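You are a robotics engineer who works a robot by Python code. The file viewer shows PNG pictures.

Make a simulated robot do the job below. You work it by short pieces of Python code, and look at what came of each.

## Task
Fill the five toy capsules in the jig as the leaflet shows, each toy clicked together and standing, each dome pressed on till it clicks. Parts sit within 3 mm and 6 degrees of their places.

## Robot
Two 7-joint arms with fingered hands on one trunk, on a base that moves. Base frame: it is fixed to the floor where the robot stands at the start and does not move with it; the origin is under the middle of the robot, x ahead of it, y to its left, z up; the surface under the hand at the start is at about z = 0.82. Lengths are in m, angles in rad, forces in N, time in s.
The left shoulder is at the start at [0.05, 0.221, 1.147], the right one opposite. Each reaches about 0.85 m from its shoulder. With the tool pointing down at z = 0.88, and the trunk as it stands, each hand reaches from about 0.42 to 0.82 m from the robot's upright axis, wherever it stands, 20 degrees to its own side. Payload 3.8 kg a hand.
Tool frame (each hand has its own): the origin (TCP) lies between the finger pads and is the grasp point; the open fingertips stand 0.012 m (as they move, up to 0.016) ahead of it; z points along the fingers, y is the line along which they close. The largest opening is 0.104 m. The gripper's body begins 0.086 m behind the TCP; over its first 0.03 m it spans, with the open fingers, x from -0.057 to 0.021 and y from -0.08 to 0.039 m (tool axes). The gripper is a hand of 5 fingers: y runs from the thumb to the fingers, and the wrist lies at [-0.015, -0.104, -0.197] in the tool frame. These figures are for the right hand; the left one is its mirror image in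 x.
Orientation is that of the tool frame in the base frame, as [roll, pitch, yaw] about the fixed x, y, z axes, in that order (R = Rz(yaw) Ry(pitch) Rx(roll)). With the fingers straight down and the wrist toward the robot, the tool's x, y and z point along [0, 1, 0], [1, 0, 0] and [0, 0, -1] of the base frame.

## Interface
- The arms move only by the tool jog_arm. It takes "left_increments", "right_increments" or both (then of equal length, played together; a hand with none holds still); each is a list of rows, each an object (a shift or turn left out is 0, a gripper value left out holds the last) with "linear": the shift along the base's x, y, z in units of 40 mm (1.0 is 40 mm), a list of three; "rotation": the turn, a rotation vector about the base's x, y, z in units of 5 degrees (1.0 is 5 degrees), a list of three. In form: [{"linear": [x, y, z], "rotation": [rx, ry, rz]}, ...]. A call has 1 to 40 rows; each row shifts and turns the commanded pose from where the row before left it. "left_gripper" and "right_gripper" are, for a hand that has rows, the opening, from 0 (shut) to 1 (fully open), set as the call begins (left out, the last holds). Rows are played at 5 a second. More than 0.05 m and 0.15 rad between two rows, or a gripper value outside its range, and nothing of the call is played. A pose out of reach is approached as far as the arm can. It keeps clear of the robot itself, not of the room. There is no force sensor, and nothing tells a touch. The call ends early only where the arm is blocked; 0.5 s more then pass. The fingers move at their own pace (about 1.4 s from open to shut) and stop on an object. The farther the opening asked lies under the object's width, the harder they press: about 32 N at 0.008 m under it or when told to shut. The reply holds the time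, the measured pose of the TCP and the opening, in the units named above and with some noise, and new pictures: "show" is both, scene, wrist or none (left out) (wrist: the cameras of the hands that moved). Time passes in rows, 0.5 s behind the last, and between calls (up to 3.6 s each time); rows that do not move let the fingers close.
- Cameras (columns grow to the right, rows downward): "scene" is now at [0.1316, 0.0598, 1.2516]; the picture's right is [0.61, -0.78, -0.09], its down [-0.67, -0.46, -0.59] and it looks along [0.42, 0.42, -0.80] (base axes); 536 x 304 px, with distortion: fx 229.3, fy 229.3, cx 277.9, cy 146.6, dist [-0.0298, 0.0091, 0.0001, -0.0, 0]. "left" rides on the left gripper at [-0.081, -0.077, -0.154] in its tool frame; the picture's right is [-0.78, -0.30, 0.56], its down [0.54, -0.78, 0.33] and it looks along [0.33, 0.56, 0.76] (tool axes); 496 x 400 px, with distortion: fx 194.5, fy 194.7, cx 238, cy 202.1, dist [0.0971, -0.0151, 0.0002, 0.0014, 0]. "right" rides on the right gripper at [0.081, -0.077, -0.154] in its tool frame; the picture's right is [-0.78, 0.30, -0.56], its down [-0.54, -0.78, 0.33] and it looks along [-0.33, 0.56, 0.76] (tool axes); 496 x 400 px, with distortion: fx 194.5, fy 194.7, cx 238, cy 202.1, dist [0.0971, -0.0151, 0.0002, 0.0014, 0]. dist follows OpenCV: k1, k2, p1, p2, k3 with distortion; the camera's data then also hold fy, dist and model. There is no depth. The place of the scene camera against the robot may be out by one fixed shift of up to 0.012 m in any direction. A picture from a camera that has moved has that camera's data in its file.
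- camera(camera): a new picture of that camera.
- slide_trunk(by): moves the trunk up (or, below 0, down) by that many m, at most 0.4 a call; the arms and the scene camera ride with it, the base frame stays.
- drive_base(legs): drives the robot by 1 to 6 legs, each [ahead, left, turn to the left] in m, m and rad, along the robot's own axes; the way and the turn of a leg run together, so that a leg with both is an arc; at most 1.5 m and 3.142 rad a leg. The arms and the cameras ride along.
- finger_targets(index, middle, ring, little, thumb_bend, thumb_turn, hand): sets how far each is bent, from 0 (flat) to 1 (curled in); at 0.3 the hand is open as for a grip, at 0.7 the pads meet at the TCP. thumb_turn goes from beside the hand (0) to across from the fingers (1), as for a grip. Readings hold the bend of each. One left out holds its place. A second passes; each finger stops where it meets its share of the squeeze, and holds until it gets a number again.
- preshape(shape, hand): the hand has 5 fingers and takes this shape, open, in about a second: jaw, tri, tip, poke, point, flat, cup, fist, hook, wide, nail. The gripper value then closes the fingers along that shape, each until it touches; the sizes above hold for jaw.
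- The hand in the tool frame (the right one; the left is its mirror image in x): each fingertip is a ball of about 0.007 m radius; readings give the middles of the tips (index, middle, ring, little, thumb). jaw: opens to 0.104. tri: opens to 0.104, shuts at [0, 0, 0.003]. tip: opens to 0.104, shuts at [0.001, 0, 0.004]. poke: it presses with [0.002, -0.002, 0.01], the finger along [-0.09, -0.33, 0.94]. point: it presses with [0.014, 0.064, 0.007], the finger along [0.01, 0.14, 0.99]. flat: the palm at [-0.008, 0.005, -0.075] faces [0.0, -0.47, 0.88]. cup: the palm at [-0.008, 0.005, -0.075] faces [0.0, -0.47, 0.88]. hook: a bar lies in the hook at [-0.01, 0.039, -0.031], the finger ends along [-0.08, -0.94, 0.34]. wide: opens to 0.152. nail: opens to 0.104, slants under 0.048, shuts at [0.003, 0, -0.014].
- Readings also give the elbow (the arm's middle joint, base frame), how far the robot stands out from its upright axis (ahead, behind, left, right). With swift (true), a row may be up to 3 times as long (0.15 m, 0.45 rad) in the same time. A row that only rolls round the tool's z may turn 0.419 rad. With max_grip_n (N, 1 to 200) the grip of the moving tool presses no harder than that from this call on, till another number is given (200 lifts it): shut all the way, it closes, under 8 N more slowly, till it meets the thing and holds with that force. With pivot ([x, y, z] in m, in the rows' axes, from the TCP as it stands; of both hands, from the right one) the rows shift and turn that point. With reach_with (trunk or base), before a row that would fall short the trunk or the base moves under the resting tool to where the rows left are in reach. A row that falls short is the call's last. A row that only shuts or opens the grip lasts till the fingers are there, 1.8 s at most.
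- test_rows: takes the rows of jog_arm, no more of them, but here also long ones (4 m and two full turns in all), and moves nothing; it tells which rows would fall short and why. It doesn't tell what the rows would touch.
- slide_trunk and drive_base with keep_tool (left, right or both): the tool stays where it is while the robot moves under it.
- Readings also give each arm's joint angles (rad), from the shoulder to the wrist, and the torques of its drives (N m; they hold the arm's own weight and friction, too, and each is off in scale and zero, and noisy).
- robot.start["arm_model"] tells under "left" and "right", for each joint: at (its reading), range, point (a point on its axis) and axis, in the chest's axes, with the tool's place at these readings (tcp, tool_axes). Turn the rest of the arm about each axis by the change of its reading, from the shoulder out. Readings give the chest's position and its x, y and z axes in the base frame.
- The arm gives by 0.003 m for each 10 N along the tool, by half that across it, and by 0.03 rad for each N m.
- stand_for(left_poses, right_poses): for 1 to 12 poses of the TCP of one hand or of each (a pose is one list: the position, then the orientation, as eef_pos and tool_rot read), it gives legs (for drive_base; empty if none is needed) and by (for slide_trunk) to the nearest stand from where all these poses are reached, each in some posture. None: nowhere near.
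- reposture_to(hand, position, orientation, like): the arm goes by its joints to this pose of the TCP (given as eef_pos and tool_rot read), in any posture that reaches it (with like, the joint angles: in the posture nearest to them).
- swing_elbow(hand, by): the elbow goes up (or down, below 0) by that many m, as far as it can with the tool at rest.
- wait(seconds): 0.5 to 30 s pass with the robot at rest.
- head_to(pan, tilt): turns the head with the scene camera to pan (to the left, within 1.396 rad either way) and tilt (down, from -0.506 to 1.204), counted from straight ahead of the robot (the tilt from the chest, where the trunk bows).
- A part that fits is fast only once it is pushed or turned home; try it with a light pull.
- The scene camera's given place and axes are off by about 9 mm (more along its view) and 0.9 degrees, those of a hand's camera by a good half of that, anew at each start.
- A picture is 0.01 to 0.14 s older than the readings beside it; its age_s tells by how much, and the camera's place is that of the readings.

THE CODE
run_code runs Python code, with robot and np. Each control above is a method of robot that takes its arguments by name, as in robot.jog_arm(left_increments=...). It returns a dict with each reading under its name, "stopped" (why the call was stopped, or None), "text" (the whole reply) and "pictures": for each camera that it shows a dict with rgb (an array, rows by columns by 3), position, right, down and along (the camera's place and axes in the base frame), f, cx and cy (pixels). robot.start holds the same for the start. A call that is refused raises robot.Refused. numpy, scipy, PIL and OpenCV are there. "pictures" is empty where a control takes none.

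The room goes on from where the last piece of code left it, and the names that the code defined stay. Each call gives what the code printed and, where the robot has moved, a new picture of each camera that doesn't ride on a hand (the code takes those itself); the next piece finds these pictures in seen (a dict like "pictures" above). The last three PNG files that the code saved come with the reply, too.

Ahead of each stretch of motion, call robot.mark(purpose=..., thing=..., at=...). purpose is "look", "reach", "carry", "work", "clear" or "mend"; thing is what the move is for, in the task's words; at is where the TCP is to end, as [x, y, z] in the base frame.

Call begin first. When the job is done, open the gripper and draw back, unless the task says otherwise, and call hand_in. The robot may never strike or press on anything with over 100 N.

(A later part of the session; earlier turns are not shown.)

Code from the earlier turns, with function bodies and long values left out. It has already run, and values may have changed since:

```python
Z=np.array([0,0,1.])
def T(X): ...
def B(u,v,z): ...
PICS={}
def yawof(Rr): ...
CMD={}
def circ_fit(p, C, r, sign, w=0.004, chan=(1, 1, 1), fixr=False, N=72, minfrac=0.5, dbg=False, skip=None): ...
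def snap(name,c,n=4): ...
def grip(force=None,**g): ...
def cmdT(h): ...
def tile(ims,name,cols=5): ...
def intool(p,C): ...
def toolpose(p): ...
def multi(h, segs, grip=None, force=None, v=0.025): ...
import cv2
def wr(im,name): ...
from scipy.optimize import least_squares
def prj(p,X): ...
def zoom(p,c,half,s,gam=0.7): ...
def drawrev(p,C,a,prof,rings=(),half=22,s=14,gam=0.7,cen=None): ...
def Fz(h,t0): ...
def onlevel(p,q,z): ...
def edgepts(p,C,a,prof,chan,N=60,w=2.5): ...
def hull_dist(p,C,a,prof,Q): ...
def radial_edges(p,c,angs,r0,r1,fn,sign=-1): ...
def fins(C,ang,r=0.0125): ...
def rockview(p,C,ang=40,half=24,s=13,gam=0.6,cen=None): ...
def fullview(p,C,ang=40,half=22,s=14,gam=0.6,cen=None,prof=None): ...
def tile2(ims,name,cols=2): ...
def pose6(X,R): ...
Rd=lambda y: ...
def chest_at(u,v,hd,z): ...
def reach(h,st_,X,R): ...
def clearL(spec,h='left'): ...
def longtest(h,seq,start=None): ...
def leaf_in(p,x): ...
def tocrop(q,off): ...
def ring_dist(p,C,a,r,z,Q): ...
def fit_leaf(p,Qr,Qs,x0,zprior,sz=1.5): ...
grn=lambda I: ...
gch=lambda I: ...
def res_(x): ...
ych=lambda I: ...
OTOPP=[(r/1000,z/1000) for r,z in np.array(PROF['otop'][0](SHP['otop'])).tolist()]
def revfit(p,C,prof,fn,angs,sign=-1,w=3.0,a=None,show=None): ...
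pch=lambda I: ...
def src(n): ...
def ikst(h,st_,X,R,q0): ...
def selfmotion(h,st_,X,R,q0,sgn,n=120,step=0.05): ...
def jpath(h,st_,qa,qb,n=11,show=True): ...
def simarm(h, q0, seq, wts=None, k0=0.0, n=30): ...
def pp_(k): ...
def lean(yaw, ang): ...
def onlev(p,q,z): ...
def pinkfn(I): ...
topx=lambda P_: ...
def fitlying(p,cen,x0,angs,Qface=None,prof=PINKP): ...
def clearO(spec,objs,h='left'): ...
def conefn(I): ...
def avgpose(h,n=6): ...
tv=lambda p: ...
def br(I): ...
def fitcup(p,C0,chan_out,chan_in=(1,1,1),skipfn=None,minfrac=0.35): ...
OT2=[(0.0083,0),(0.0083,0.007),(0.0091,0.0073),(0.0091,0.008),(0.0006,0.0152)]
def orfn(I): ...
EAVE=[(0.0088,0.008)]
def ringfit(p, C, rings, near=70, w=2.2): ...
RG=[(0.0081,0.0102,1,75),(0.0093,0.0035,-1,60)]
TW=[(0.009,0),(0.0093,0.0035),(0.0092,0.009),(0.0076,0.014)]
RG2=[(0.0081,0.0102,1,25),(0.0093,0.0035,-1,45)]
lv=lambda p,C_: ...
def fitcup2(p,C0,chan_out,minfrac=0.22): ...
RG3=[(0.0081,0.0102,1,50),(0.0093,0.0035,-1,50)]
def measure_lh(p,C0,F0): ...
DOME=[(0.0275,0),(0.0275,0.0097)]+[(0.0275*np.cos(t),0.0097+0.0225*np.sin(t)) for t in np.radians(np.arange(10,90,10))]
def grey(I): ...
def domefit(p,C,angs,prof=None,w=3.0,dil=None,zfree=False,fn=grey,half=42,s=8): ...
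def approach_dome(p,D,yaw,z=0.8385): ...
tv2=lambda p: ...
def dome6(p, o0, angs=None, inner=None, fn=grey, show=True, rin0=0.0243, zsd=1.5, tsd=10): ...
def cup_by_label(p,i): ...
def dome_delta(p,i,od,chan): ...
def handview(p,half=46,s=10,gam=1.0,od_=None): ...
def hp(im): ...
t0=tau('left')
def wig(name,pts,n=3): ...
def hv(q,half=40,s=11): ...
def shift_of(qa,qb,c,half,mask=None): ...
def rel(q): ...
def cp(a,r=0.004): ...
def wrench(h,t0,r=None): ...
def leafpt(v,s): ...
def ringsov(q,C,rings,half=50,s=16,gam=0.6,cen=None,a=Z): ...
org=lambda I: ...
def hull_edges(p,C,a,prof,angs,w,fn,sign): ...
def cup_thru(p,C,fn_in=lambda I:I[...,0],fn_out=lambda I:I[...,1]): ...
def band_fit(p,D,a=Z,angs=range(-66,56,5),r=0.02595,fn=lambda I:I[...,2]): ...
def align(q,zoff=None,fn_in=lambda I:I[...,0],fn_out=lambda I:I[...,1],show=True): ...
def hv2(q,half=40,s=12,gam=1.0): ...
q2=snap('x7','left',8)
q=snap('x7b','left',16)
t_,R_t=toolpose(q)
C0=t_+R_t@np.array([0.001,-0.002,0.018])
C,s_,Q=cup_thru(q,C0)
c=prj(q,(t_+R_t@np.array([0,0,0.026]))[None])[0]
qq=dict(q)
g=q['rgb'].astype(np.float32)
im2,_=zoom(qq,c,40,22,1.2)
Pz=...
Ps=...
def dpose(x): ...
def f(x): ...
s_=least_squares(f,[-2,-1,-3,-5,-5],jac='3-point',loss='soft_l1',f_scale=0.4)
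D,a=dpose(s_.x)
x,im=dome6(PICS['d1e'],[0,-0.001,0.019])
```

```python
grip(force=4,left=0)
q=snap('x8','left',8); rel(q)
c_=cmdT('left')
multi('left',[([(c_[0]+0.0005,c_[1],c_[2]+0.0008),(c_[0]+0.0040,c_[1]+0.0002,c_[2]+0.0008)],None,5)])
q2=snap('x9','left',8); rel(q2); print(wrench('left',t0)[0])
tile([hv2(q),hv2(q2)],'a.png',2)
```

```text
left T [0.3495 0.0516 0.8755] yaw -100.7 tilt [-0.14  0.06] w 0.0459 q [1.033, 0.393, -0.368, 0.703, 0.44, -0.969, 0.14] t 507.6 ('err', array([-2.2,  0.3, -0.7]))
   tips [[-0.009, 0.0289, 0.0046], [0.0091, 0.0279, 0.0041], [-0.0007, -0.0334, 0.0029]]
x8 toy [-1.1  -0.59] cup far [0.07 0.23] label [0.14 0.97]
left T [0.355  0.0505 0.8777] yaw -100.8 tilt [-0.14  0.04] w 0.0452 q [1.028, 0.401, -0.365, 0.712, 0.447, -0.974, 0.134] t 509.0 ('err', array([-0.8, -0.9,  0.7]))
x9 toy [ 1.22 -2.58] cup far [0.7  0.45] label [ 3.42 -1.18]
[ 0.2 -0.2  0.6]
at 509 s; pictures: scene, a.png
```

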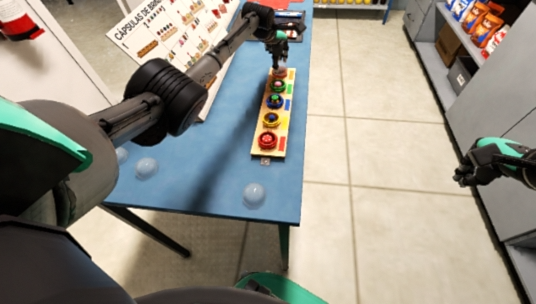

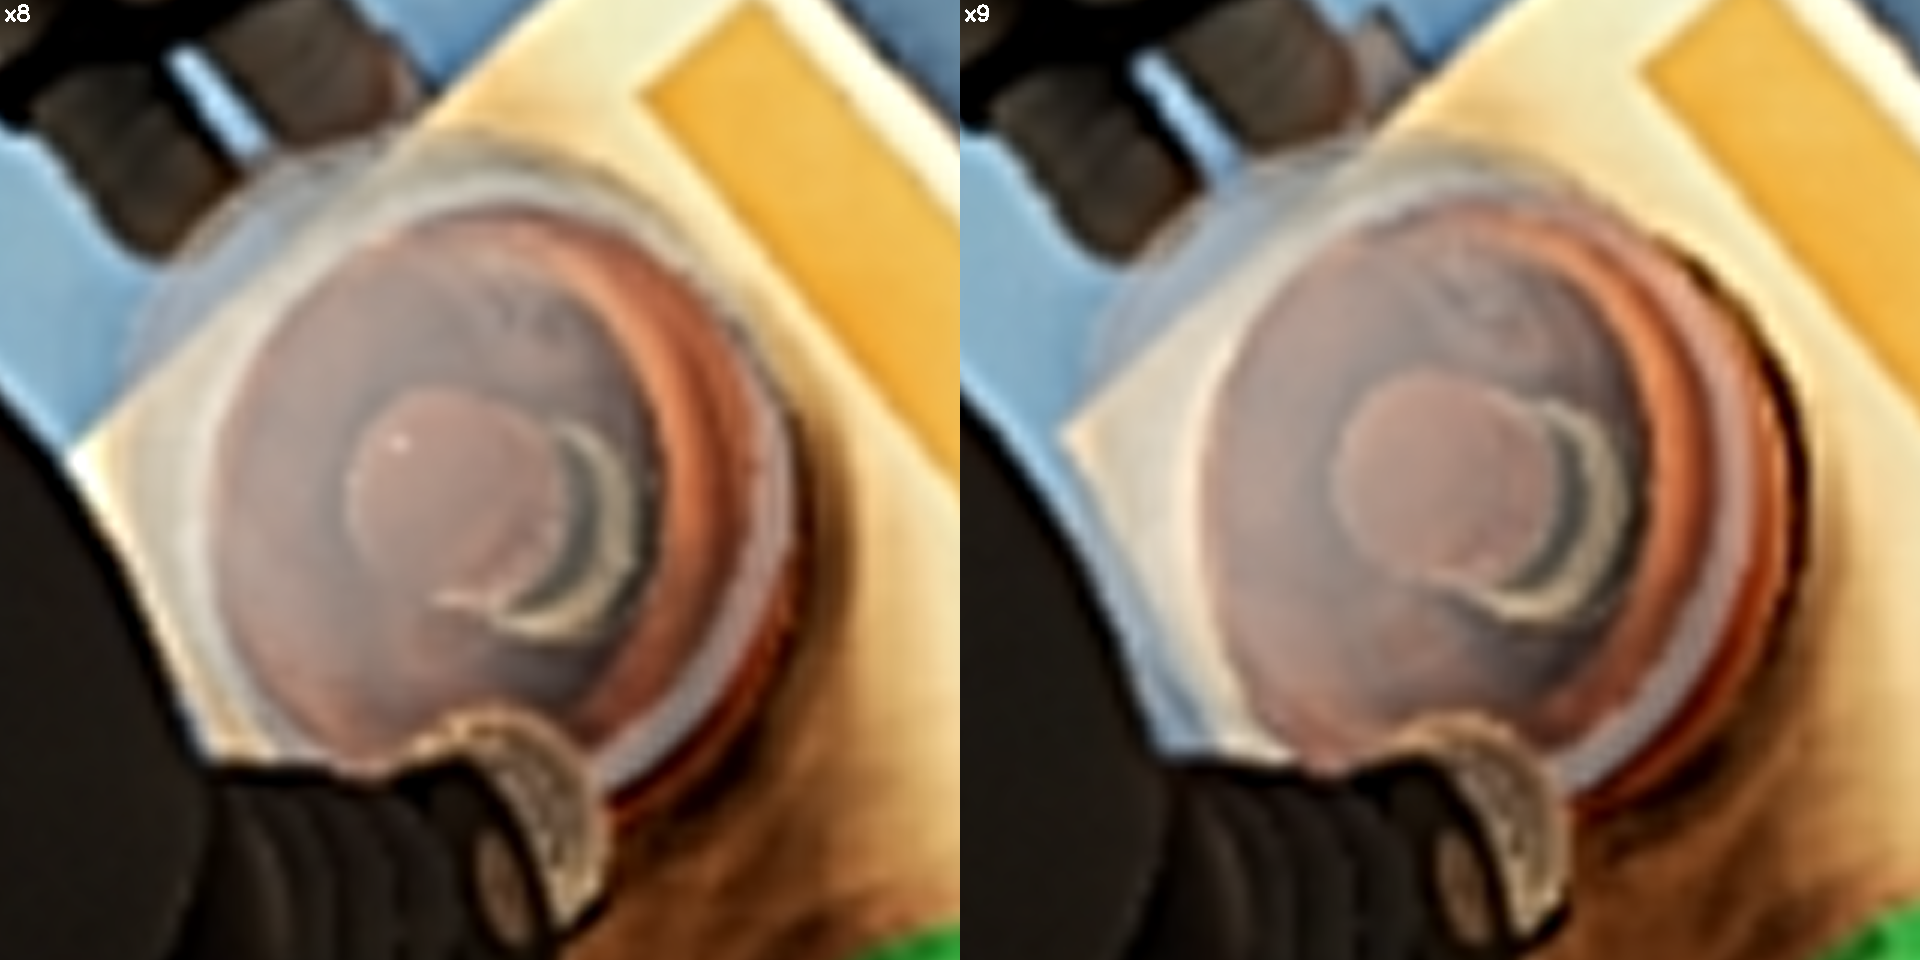

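```python
c_=cmdT('left')
multi('left',[([(c_[0],c_[1],c_[2]-0.0022)],None,2)])
q=snap('xa','left',8); rel(q); print(wrench('left',t0)[0])
grip(force=4,left=0.58)
q2=snap('xb','left',12); rel(q2)
tile([hv2(q),hv2(q2)],'a.png',2)
```

```text
left T [0.3546 0.0521 0.8764] yaw -100.7 tilt [-0.13  0.05] w 0.0452 q [1.03, 0.4, -0.365, 0.705, 0.447, -0.967, 0.131] t 509.7 ('err', array([-1.2,  0.7,  1.6]))
xa toy [ 1.04 -2.69] cup far [0.52 0.3 ] label [ 3.11 -1.39]
[0.4 0.  0.2]
left T [0.3557 0.0515 0.8759] yaw -100.8 tilt [-0.1   0.14] w 0.0612 q [1.028, 0.4, -0.363, 0.705, 0.447, -0.967, 0.129] t 511.3 ('err', array([-0. ,  0.1,  1.1]))
   tips [[-0.0089, 0.0376, 0.0039], [0.0084, 0.0368, 0.0037], [0.0007, -0.038, 0.0029]]
xb toy [ 2.21 -4.72] cup far [ 1.5  -2.27] label [ 3.41 -2.18]
at 511 s; pictures: scene, a.png
```

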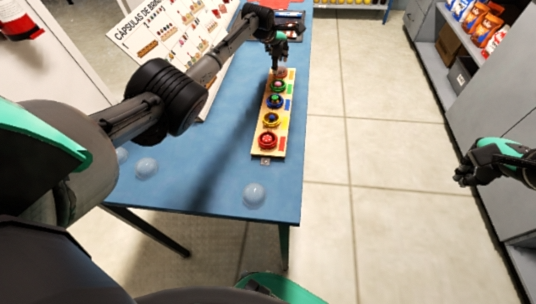

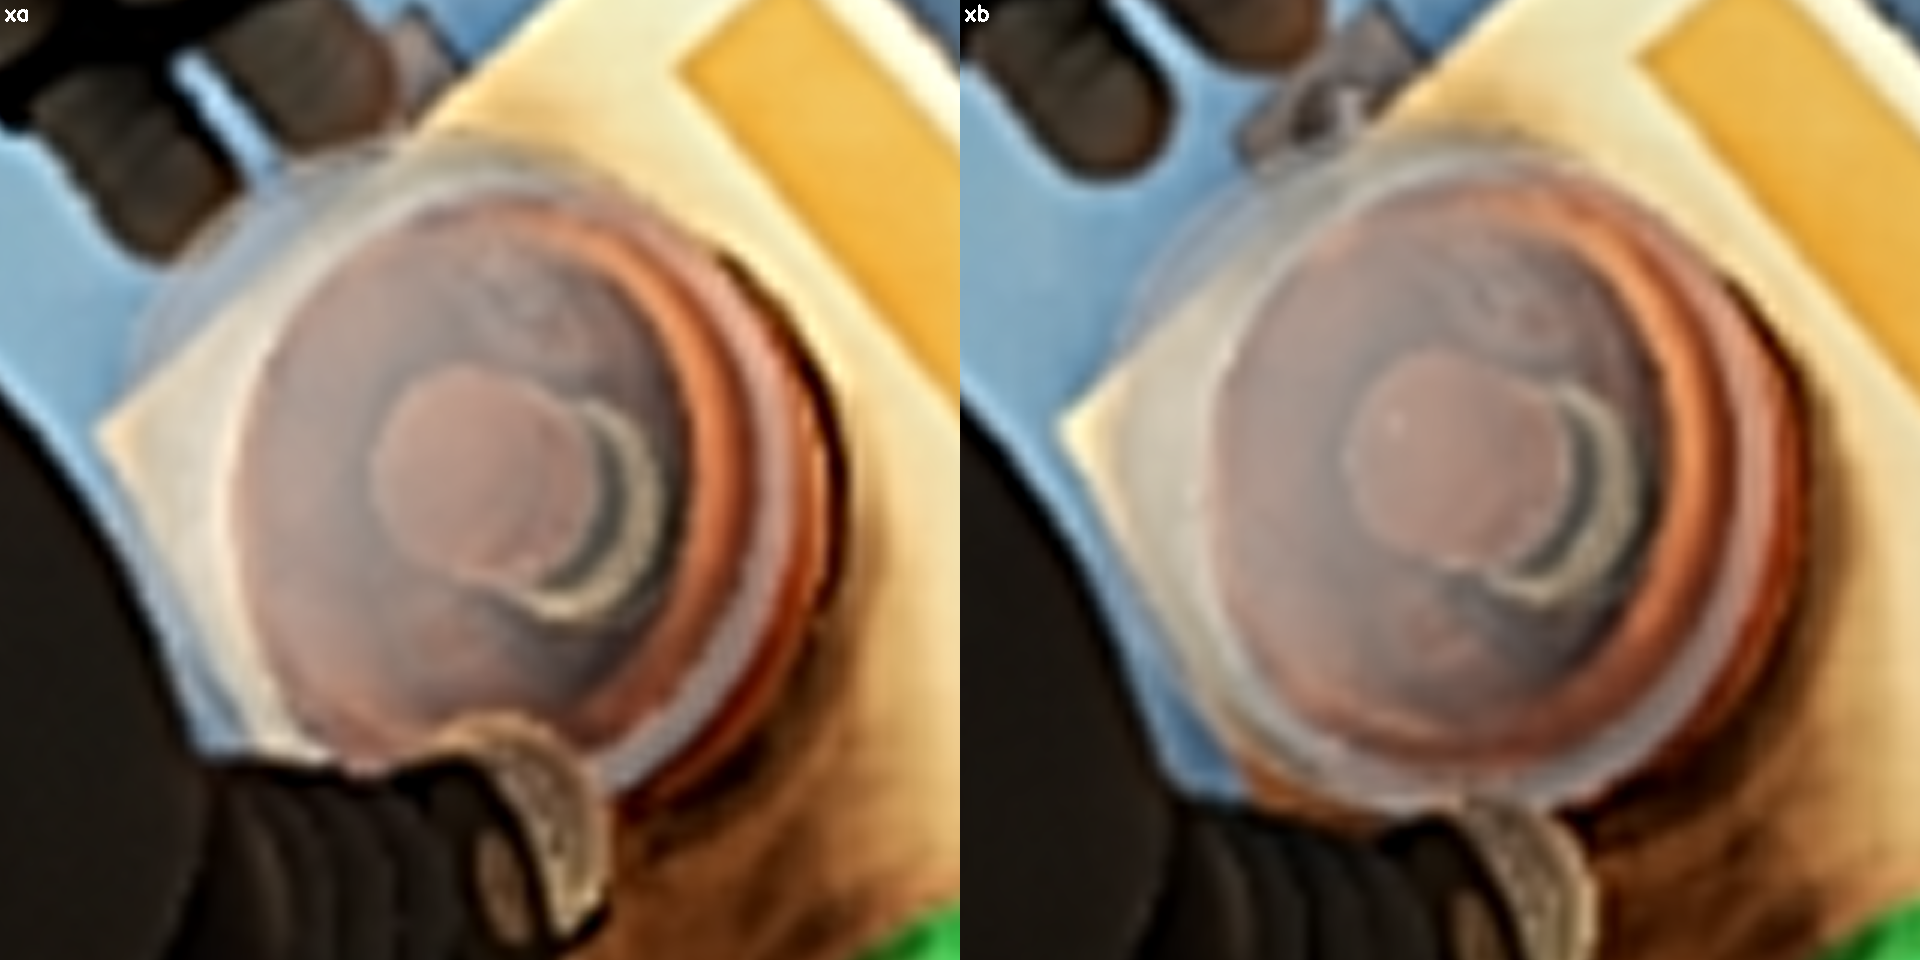

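```python
def cupdome(q,C0=None,x0=(0,0,-5,0,0),fn_in=lambda I:I[...,0],fn_out=lambda I:I[...,1],bfn=lambda I:I[...,2],bang=list(range(-60,66,6))+list(range(100,140,6)),sang=list(range(186,224,6))+list(range(262,300,6)),show=True):
    t_,R_t=toolpose(q)
    if C0 is None: C0=t_+R_t@np.array([0,-0.001,0.018]); C0[2]=0.857
    C,s_,Q=cup_thru(q,C0,fn_in,fn_out)
    def dpose(x):
        a=B(np.radians(x[3]),np.radians(x[4]),1.); a/=np.linalg.norm(a); return C+B(*x[:3])/1000,a
    x=np.array(x0,float)
    for it in range(3):
        D,a=dpose(x); _,_,Qb=band_fit(q,D,a,angs=bang,fn=bfn)
        f=lambda x:np.r_[hull_dist(q,*dpose(x),[(0.026,0)],Qb),x[:2]/1.0*0.5,x[3:]/8*0.3]
        s2=least_squares(f,x,jac='3-point',loss='soft_l1',f_scale=0.3); x=s2.x
    D,a=dpose(x); print(q['name'],'cup',T(C),'tool',(intool(q,C)*1000).round(2),'dome rel (u,v,z,tu,tv)',x.round(2),'rms',s2.fun.std().round(2))
    c=prj(q,(C-Z*0.007)[None])[0]
    qq=dict(q); g=q['rgb'].astype(np.float32); qq['rgb']=g+1.2*(g-cv2.GaussianBlur(g,(0,0),1.3))
    im=ringsov(qq,C,[(21.2,0),(24.3,0),(24.3,-7),(27.5,-7)],half=40,s=12,gam=1.2,cen=c)
    for y in (Qb-c+40)*12: cv2.circle(im,tuple(np.round(y).astype(int).tolist()),3,(0,255,0),-1)
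    im2=drawrev(qq,D,a,DOME,rings=[DOME[0],(0.0244,0)],half=40,s=12,gam=1.2,cen=c)
    return C,x,[im,im2]
q=PICS['xb']; t_,R_t=toolpose(q); C0=t_+R_t@np.array([-0.002,-0.001,0.018]); C0[2]=0.857
C,x,ims=cupdome(q,C0); tile(ims,'a.png',2)
```

```text
xb cup [0.3526 0.0535 0.857 ] tool [-3.43 -1.33 18.86] dome rel (u,v,z,tu,tv) [-2.21  2.85  3.45  1.51  1.75] rms 0.54
at 511 s; pictures: a.png
```

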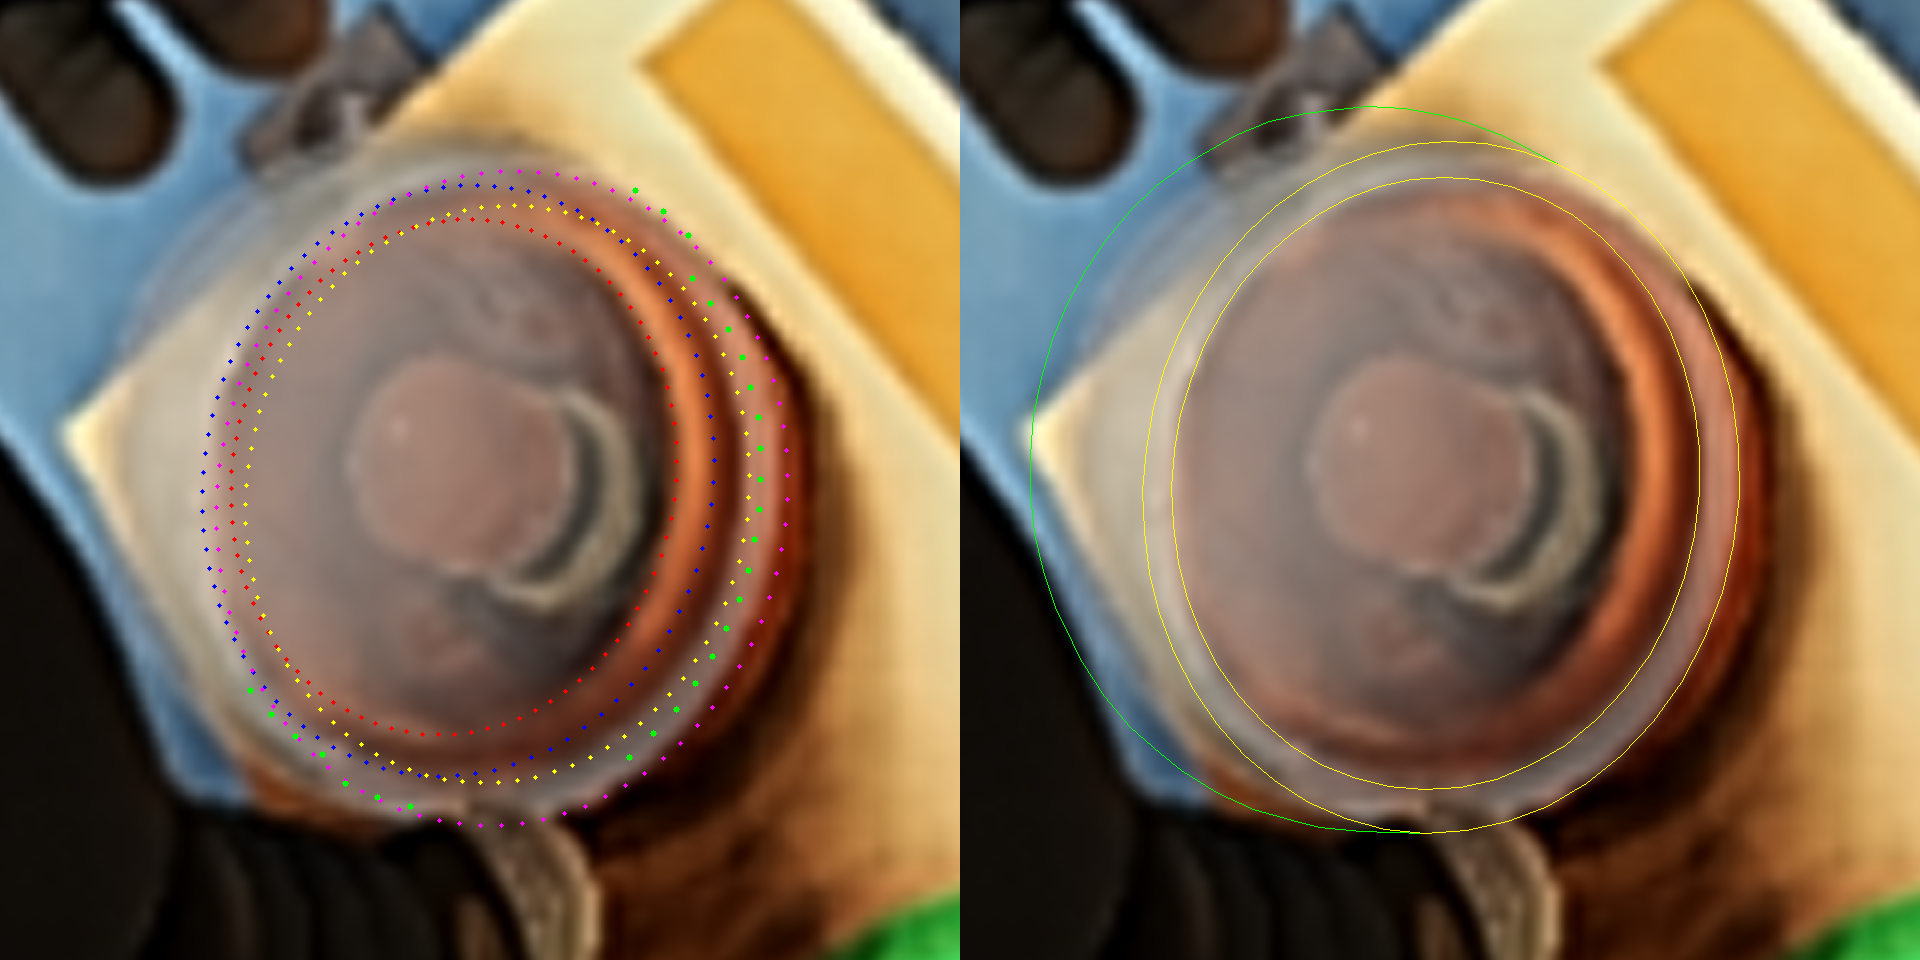

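```python
c=prj(q,(C-Z*0.007)[None])[0]
qq=dict(q); g=q['rgb'].astype(np.float32); qq['rgb']=g+1.2*(g-cv2.GaussianBlur(g,(0,0),1.3))
tile([drawrev(qq,C-Z*dz,Z,DOME,rings=[DOME[0],(0.0244,0)],half=40,s=12,gam=1.2,cen=c) for dz in (0.007,0.005)],'a.png',2)
```

```text
at 511 s; pictures: a.png
```

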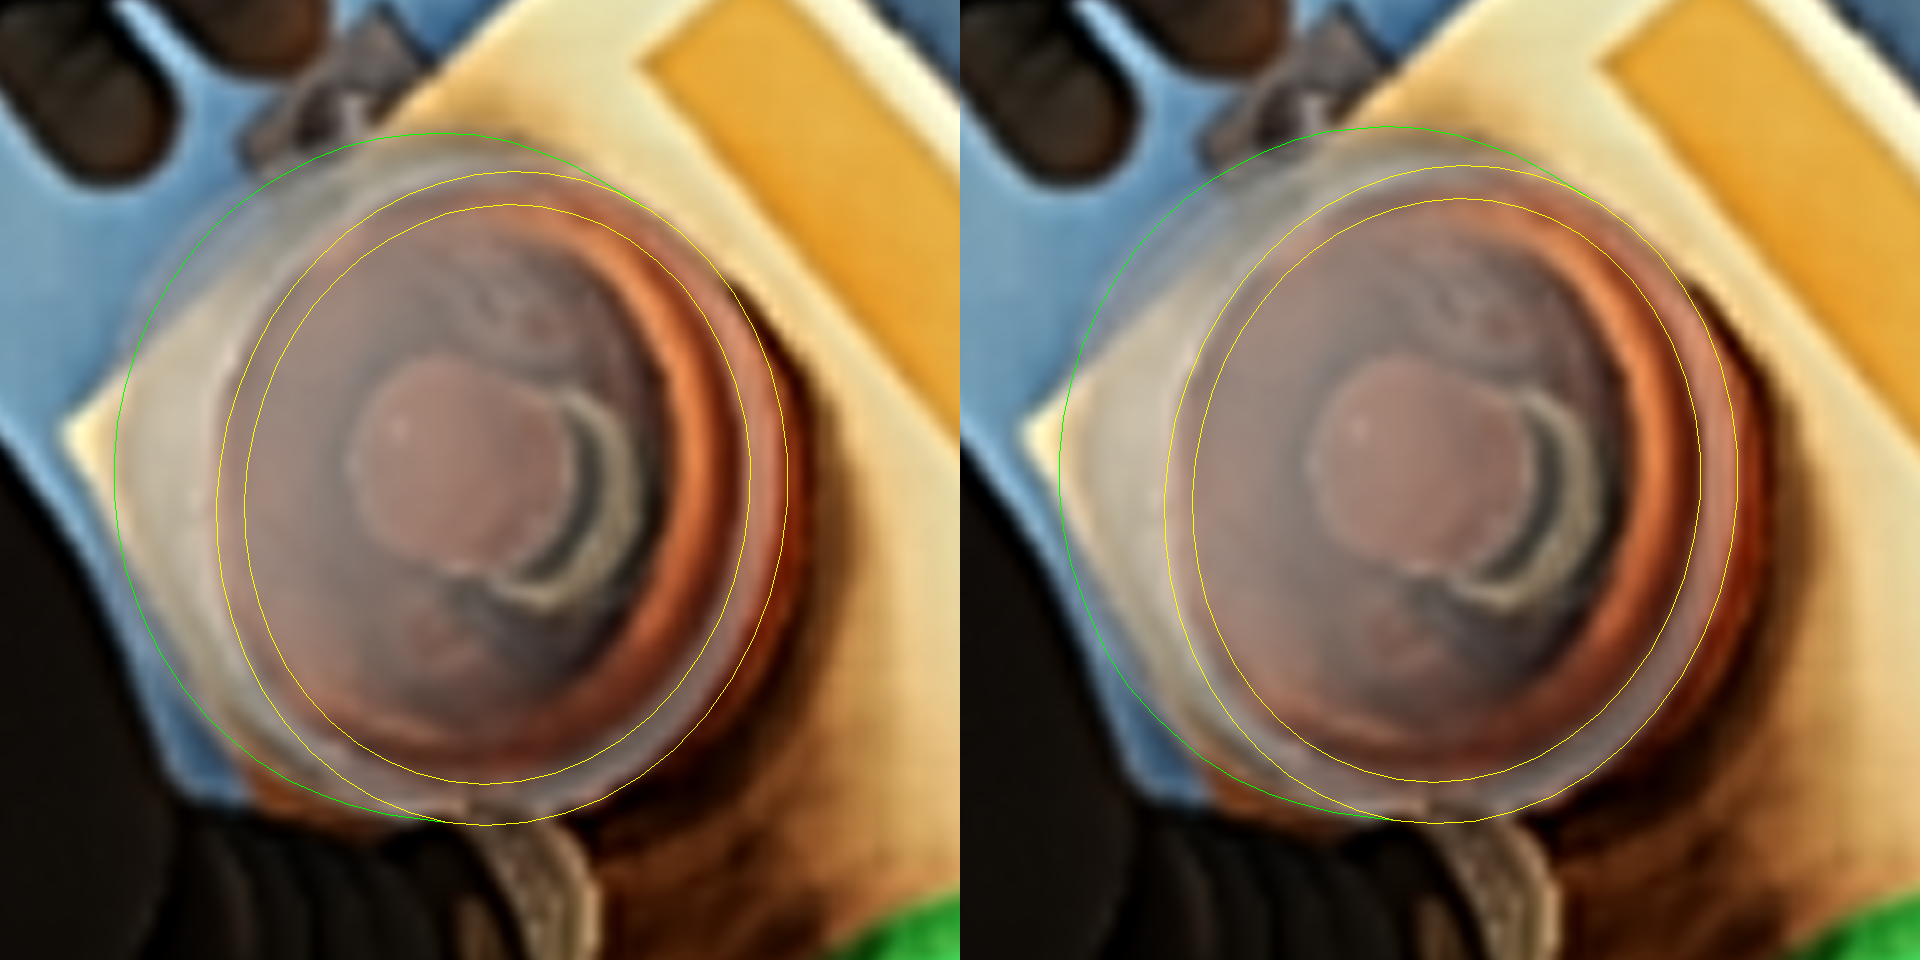

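```python
print(OT2,EAVE,TW,RG,RG2,RG3,OTOPP)
def toy_lh(q,C):
    F_=np.r_[C[:2],0.8325]
    # orange cap silhouette (r 9.0, z 23.5..31.5 over the floor)
    return F_
for n in ['se','e1','e6','x1','x7b','xb']:
    p_=PICS[n]; t_,R_t=toolpose(p_)
    if n=='se':
        b=circ_fit(p_,B(0.351,0.054,0.857),0.0212,1,w=0.003,minfrac=0.25,fixr=True); Cn=b[0]
    else:
        Cn,_,_=cup_thru(p_,B(0.352,0.054,0.857))
    p_['Cn']=Cn; print(n,T(Cn))
ims=[]
for n in ['se','e6','x1','xb']:
    p_=PICS[n]; Cn=p_['Cn']; c=prj(p_,(Cn-Z*0.003)[None])[0]
    qq=dict(p_); g=p_['rgb'].astype(np.float32); qq['rgb']=g+1.0*(g-cv2.GaussianBlur(g,(0,0),1.3))
    ims.append(ringsov(qq,Cn,[(21.2,0),(9,-1),(8.1,-14.3),(9.3,-21)],half=28,s=17,gam=1.2,cen=c))
tile(ims,'a.png',2)
```

```text
[(0.0083, 0), (0.0083, 0.007), (0.0091, 0.0073), (0.0091, 0.008), (0.0006, 0.0152)] [(0.0088, 0.008)] [(0.009, 0), (0.0093, 0.0035), (0.0092, 0.009), (0.0076, 0.014)] [(0.0081, 0.0102, 1, 75), (0.0093, 0.0035, -1, 60)] [(0.0081, 0.0102, 1, 25), (0.0093, 0.0035, -1, 45)] [(0.0081, 0.0102, 1, 50), (0.0093, 0.0035, -1, 50)] [(0.008236583862721008, 0.0), (0.008236583862721008, 0.008608541842286278), (0.0003, 0.015036267834837356)]
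se [0.3502 0.0534 0.857 ]
e1 [0.3504 0.0531 0.857 ]
e6 [0.3515 0.0541 0.857 ]
x1 [0.3524 0.0558 0.857 ]
x7b [0.3515 0.0539 0.857 ]
xb [0.3526 0.0535 0.857 ]
at 511 s; pictures: a.png
```

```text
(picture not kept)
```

```python
c_=cmdT('left'); q=PICS['xb']; t_,R_t=toolpose(q)
dd=T(R_t@(np.array([-3.43,-1.33,0])-np.array([-0.4,-1.1,0])))/1000
cS=np.array([c_[0]+dd[0],c_[1]+dd[1],0.8688]); print(cS)
robot.mark(purpose='work',thing='dome on the orange capsule',at=[float(x) for x in B(*cS)])
multi('left',[([tuple(cS)],None,3)])
q=snap('xc','left',8); t_,R_t=toolpose(q); Cn,_,_=cup_thru(q,C); print('cup in tool',(intool(q,Cn)*1000).round(2))
tile([hv2(q)],'a.png',1)
```

```text
[0.3528 0.0522 0.8688]
left T [0.3519 0.0535 0.8681] yaw -100.8 tilt [-0.19  0.05] w 0.0612 q [1.025, 0.393, -0.367, 0.695, 0.442, -0.953, 0.134] t 512.2 ('err', array([-1. ,  1.3, -0.7]))
cup in tool [-1.03 -1.39 11.11]
at 512 s; pictures: scene, a.png
```

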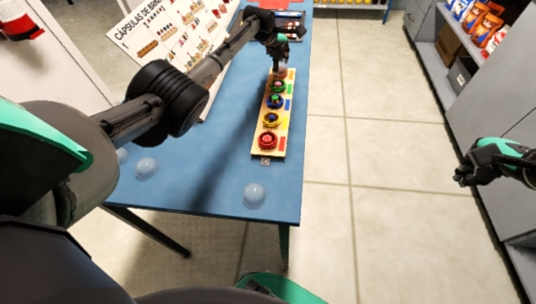

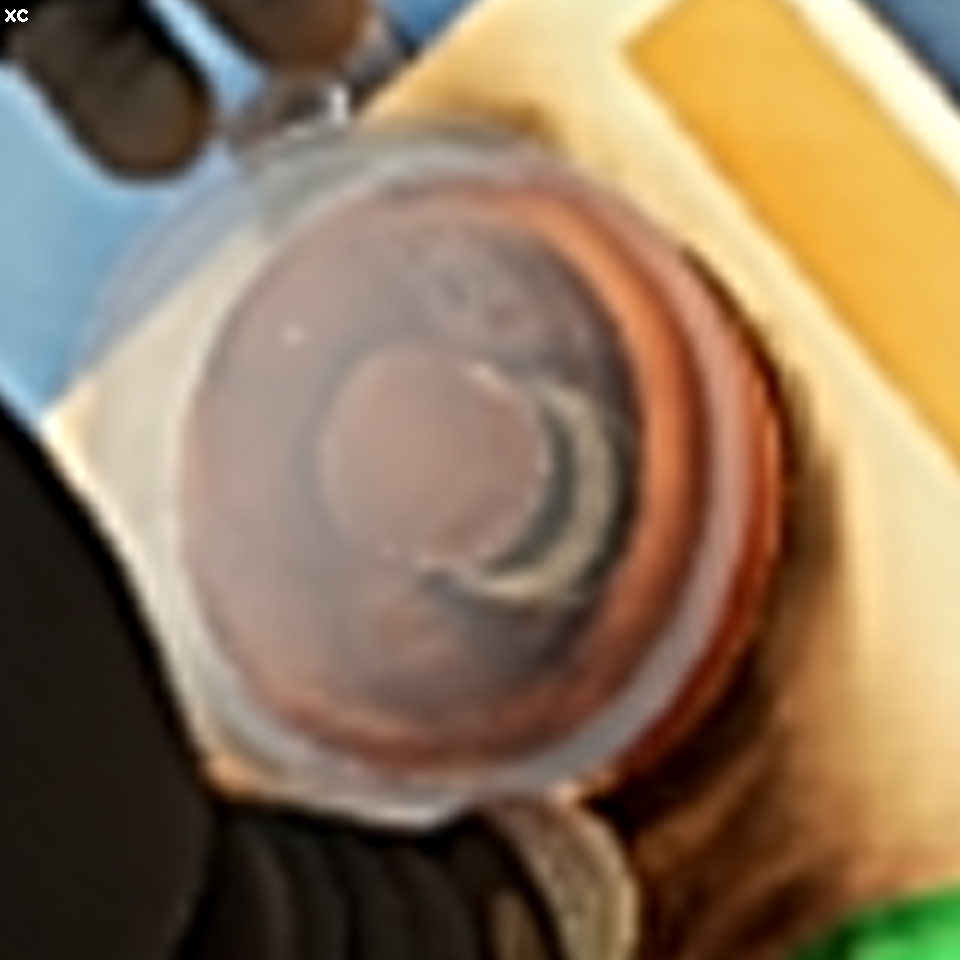

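```python
grip(force=4,left=0)
qd=snap('xd','left',6)
comp=np.array([0.19,0.12,-1.]); c_=cmdT('left')
multi('left',[([tuple(c_+comp*0.002)],None,3),([tuple(c_+comp*0.022)],None,7)],grip=0,force=18)
q=snap('xe','left',8); print(wrench('left',t0)[0])
tile([hv2(qd),hv2(q)],'a.png',2)
```

```text
left T [0.3517 0.0535 0.8682] yaw -100.8 tilt [-0.2   0.03] w 0.0486 q [1.025, 0.393, -0.367, 0.695, 0.442, -0.953, 0.134] t 513.4 ('err', array([-1.1,  1.3, -0.6]))
   tips [[-0.0084, 0.0296, 0.0044], [0.0076, 0.0309, 0.0044], [0.0006, -0.0335, 0.0028]]
left T [0.3516 0.0543 0.8671] yaw -100.8 tilt [-0.62 -0.88] w 0.0435 q [1.021, 0.387, -0.361, 0.674, 0.445, -0.916, 0.124] t 515.7 ('err', array([-5.4, -0.6, 20.3]))
[-0.6  1.4 25.8]
at 516 s; pictures: scene, a.png
```

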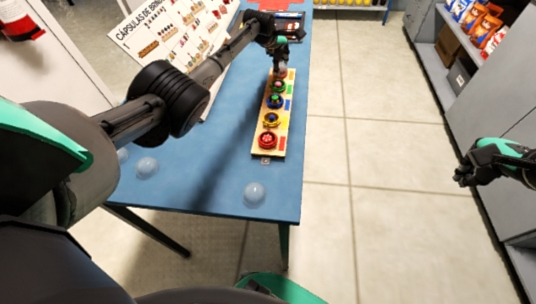

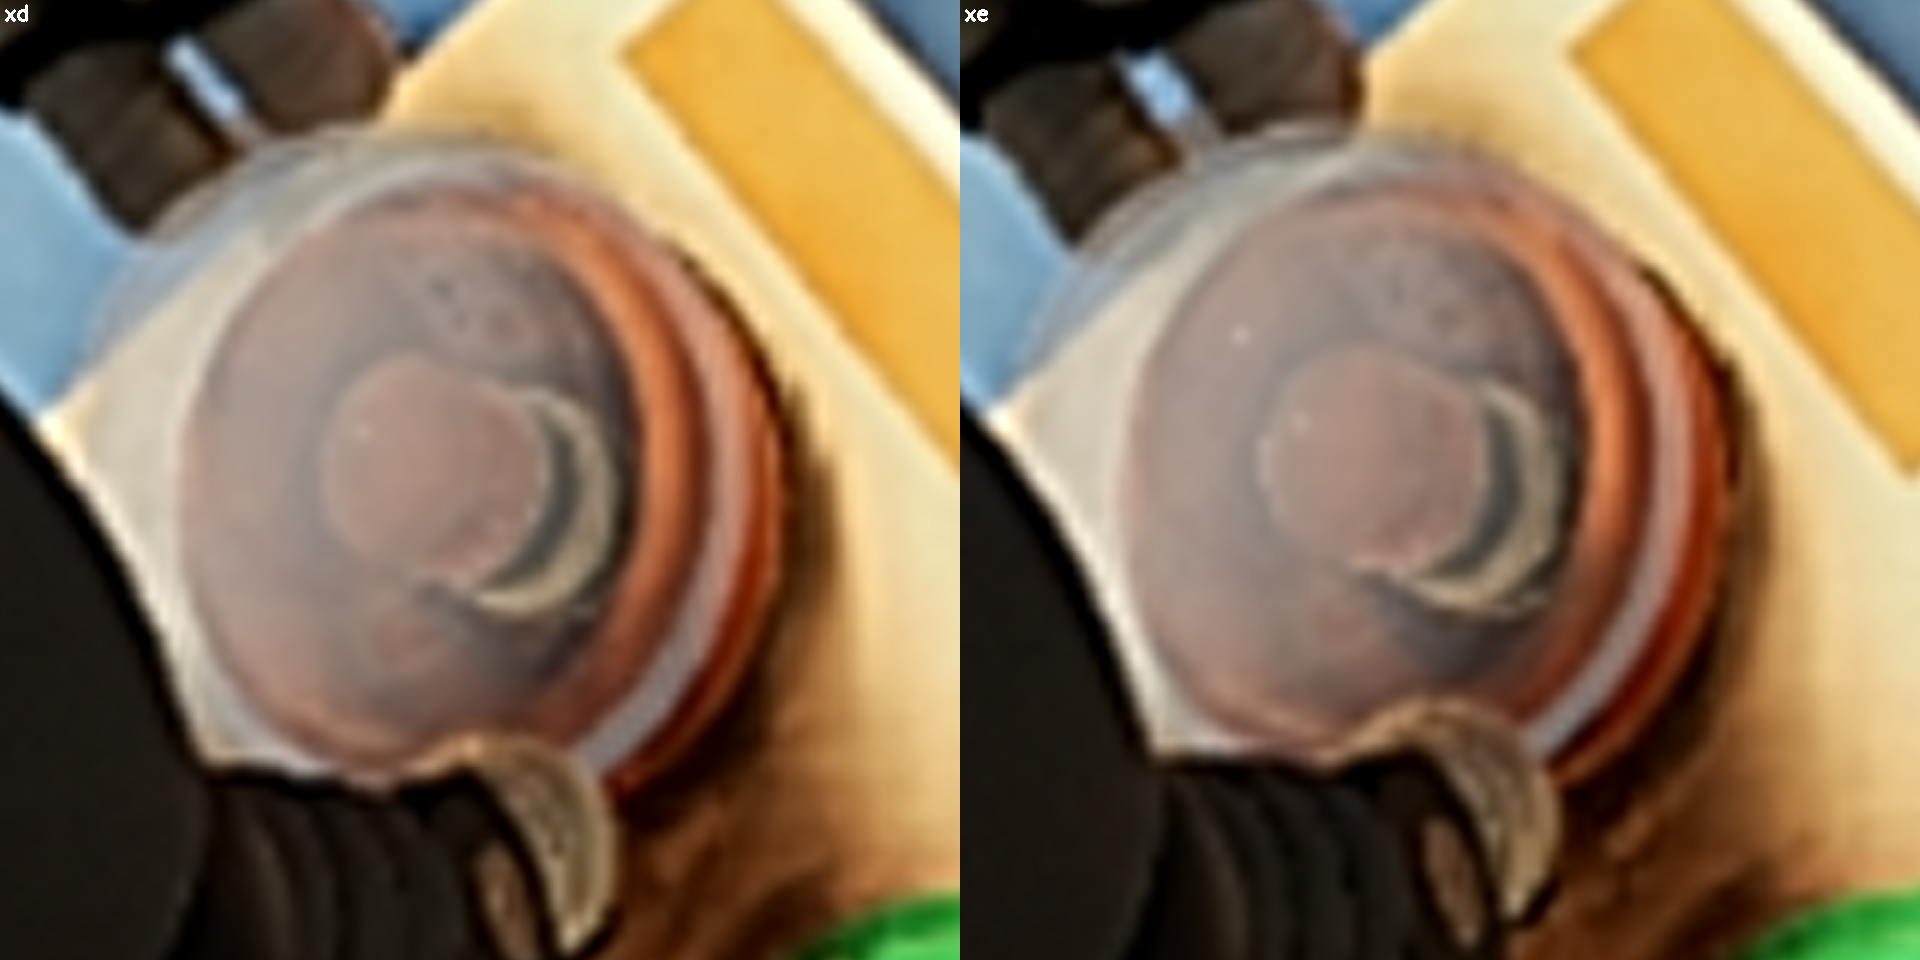

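```python
multi('left',[([tuple(cS+[0,0,0.0002])],None,6),([tuple(cS+[0,0,0.0055])],None,4)])
q=snap('xf','left',8); print(wrench('left',t0)[0]); qa=PICS['xd']; rel(q); rel(PICS['xe'])
tile([hv2(qd),hv2(q)],'a.png',2)
```

```text
left T [0.3513 0.0536 0.8719] yaw -100.7 tilt [-0.08  0.05] w 0.0429 q [1.033, 0.405, -0.403, 0.695, 0.468, -0.953, 0.148] t 517.9 ('err', array([-1.5,  1.4, -2.4]))
[ 0.3 -0.3 -0.7]
xf toy [-0.32 -0.58] cup far [-0.54  1.89] label [1.25 1.35]
xe toy [-1.32 -0.63] cup far [-1.45 -0.06] label [-1.1  -0.17]
at 518 s; pictures: scene, a.png
```

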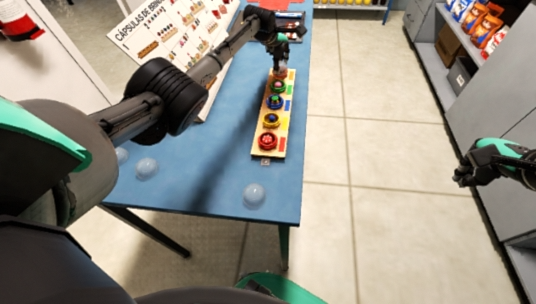

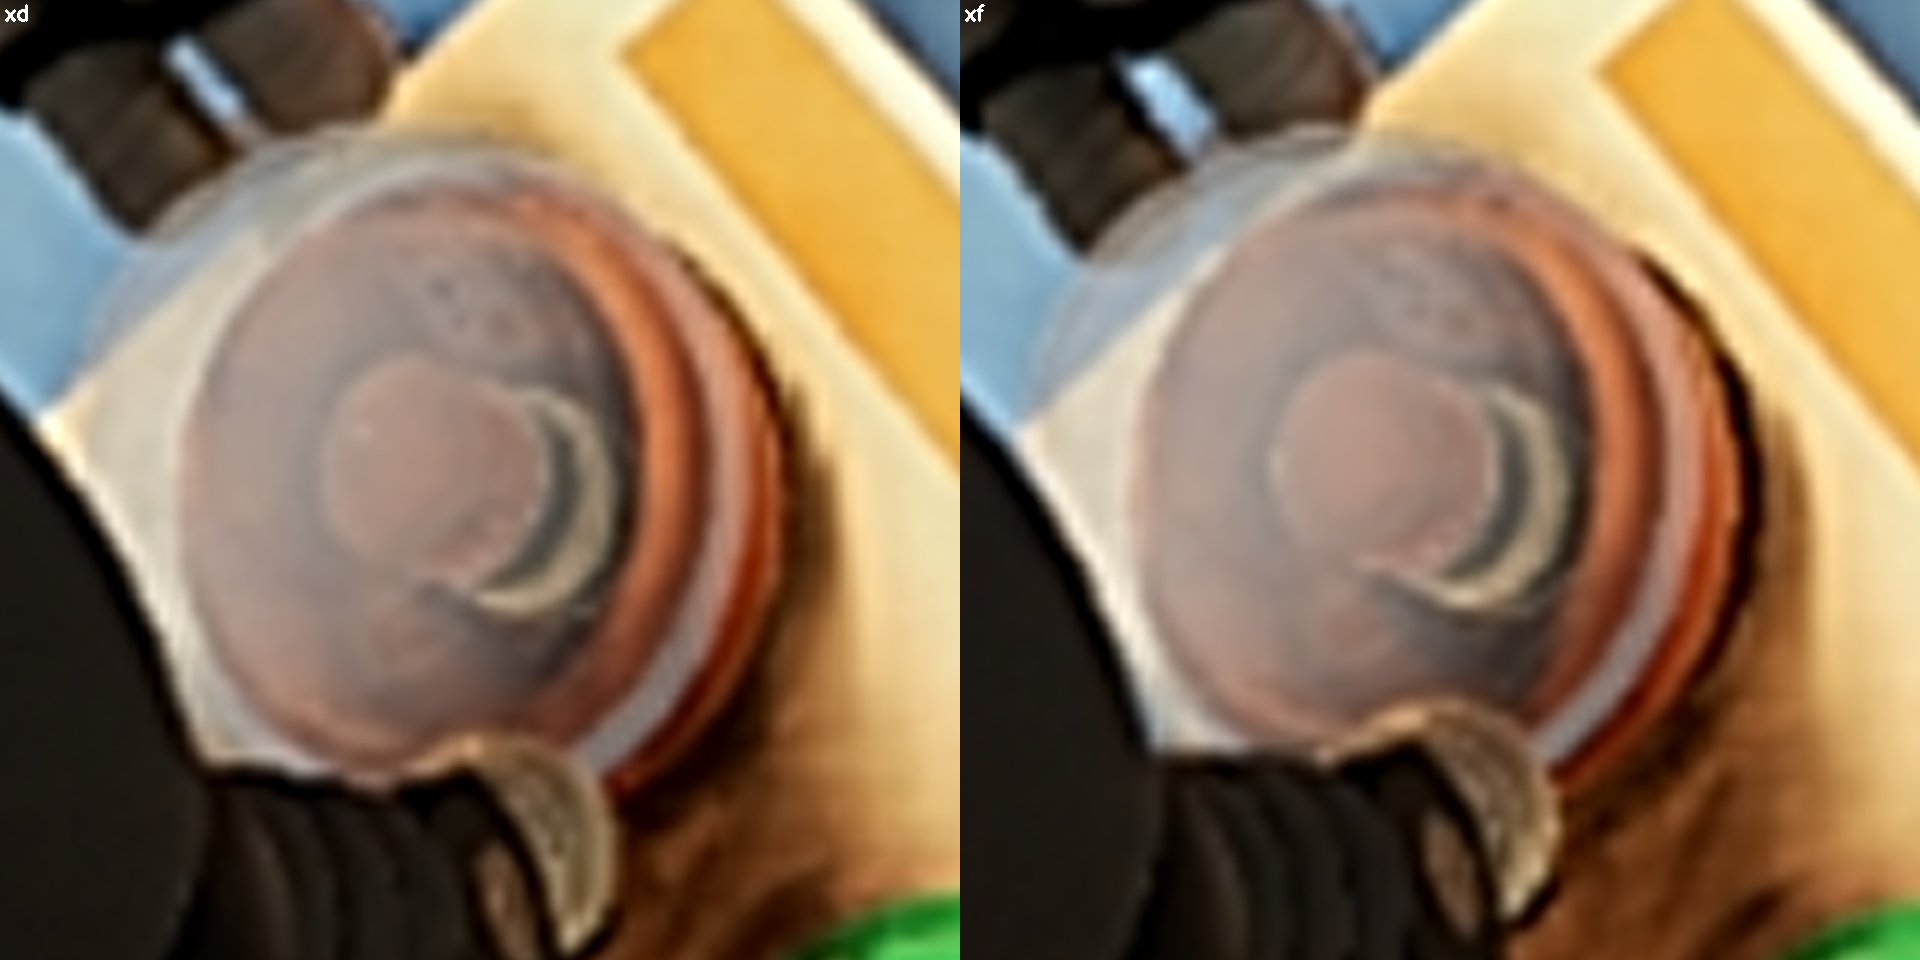

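```python
def depth_of(q,C0=None,fn_in=lambda I:I[...,0],fn_out=lambda I:I[...,1],bfn=lambda I:I[...,2],angs=range(-20,46,4)):
    t_,R_t=toolpose(q)
    if C0 is None: C0=t_+R_t@np.array([-0.0005,-0.001,0.012])
    C,s_,Q=cup_thru(q,C0,fn_in,fn_out); _,_,Qb=band_fit(q,C-Z*0.006,angs=angs,fn=bfn)
    s2=least_squares(lambda x:hull_dist(q,C-Z*x[0]/1000,Z,[(0.026,0)],Qb),[6.],jac='3-point',loss='soft_l1',f_scale=0.3)
    print(q['name'],'cup in tool',(intool(q,C)*1000).round(2),'rim below lip %.1f mm'%s2.x[0],'rms %.2f'%s2.fun.std()); return C
for n in ['xc','xd','xe','xf']: depth_of(PICS[n])
for n in ['w7','w8','w9b']: 
    t_,R_t=toolpose(PICS[n]); depth_of(PICS[n],np.r_[t_[:2],0.857])
```

```text
xc cup in tool [-0.73 -1.05 12.  ] rim below lip 5.2 mm rms 0.12
xd cup in tool [-0.38 -1.86 12.  ] rim below lip 4.9 mm rms 0.13
xe cup in tool [ 0.42 -0.59 12.  ] rim below lip 4.6 mm rms 0.15
xf cup in tool [-0.11 -1.16 12.  ] rim below lip 4.7 mm rms 0.19
w7 cup in tool [ 0.66 -2.61 16.08] rim below lip 3.5 mm rms 0.64
w8 cup in tool [ 1.69 -2.44 18.64] rim below lip 3.0 mm rms 0.80
w9b cup in tool [ 2.66 -1.75 24.81] rim below lip -0.8 mm rms 0.88
at 518 s; pictures: none, as the robot has not moved
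```

```python
robot.mark(purpose='clear',thing='orange capsule',at=[float(x) for x in B(0.3528,0.052,0.900)])
multi('left',[([(cS[0],cS[1]-0.0004,0.8686)],None,5)])
grip(force=4,left=0); grip(force=4,left=0.66)
q=snap('xg','left',10); C=depth_of(q,B(0.3515,0.054,0.857))
qa=PICS['e6']; Ca=PICS['e6']['Cn']; ua=prj(qa,(Ca-Z*0.006)[None])[0]
for n in ['e6','w7','x1','x5','x7b','x8','x9','xa','xb','xc','xd','xg']:
    p_=PICS[n]; Cn,_,_=cup_thru(p_,B(0.352,0.054,0.857)); u_=prj(p_,(Cn-Z*0.006)[None])[0]
    A,_=zoom(qa,ua,12,4,1.0); Bq,_=zoom(p_,u_,12,4,1.0); W=np.eye(2,3,dtype=np.float32)
    cc,W=cv2.findTransformECC(A[...,0].astype(np.float32),Bq[...,0].astype(np.float32),W,cv2.MOTION_TRANSLATION,(3,100,1e-6),None,3)
    print(n,T(Cn)[:2],'toy vs cup px',(W[:,2]/4).round(2))
qq=dict(q); g=q['rgb'].astype(np.float32); qq['rgb']=g+1.0*(g-cv2.GaussianBlur(g,(0,0),1.3))
wr(ringsov(qq,C,[(21.2,0),(9,-1),(8.1,-14.3),(9.3,-21)],half=36,s=14,gam=1.2),'a.png')
for n in ['d1a','d1b']: print(n,np.degrees(yawof(toolpose(PICS[n])[1])))
```

```text
left T [0.3512 0.0524 0.8689] yaw -100.8 tilt [-0.07  0.05] w 0.0428 q [1.031, 0.4, -0.403, 0.681, 0.468, -0.939, 0.145] t 519.1 ('err', array([-1.6,  0.5,  0.3]))
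left T [0.3514 0.0523 0.8693] yaw -100.8 tilt [-0.07  0.01] w 0.0426 q [1.031, 0.4, -0.403, 0.682, 0.468, -0.941, 0.145] t 519.8 ('err', array([-1.4,  0.5,  0.7]))
   tips [[-0.0089, 0.028, 0.0041], [0.009, 0.0278, 0.0036], [0.0006, -0.0326, 0.0025]]
left T [0.3515 0.0524 0.8688] yaw -100.8 tilt [-0.07  0.05] w 0.0724 q [1.031, 0.4, -0.403, 0.681, 0.468, -0.939, 0.145] t 521.4 ('err', array([-1.3,  0.6,  0.2]))
   tips [[-0.0075, 0.0419, 0.0054], [0.0093, 0.0413, 0.0044], [-0.0003, -0.0429, 0.0032]]
xg cup in tool [-0.22 -1.5  11.84] rim below lip 5.5 mm rms 0.09
e6 [0.3515 0.0541] toy vs cup px [-0. -0.]
w7 [0.3513 0.0542] toy vs cup px [ 0.16 -0.02]
x1 [0.3524 0.0558] toy vs cup px [ 0.18 -0.4 ]
x5 [0.3514 0.0537] toy vs cup px [-0.21 -1.82]
x7b [0.3515 0.0539] toy vs cup px [-0.1  -1.74]
x8 [0.3512 0.0536] toy vs cup px [-0.09 -1.71]
x9 [0.3543 0.052 ] toy vs cup px [-0.07 -1.76]
xa [0.3535 0.0541] toy vs cup px [-0.23 -1.91]
xb [0.3526 0.0535] toy vs cup px [-0.3  -1.89]
xc [0.3511 0.0551] toy vs cup px [ 0.1  -1.84]
xd [0.3515 0.0558] toy vs cup px [ 0.08 -1.73]
xg [0.3516 0.0539] toy vs cup px [-0.03 -1.84]
d1a -112.8968594887219
d1b -112.75888022880247
at 521 s; pictures: scene, a.png
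```

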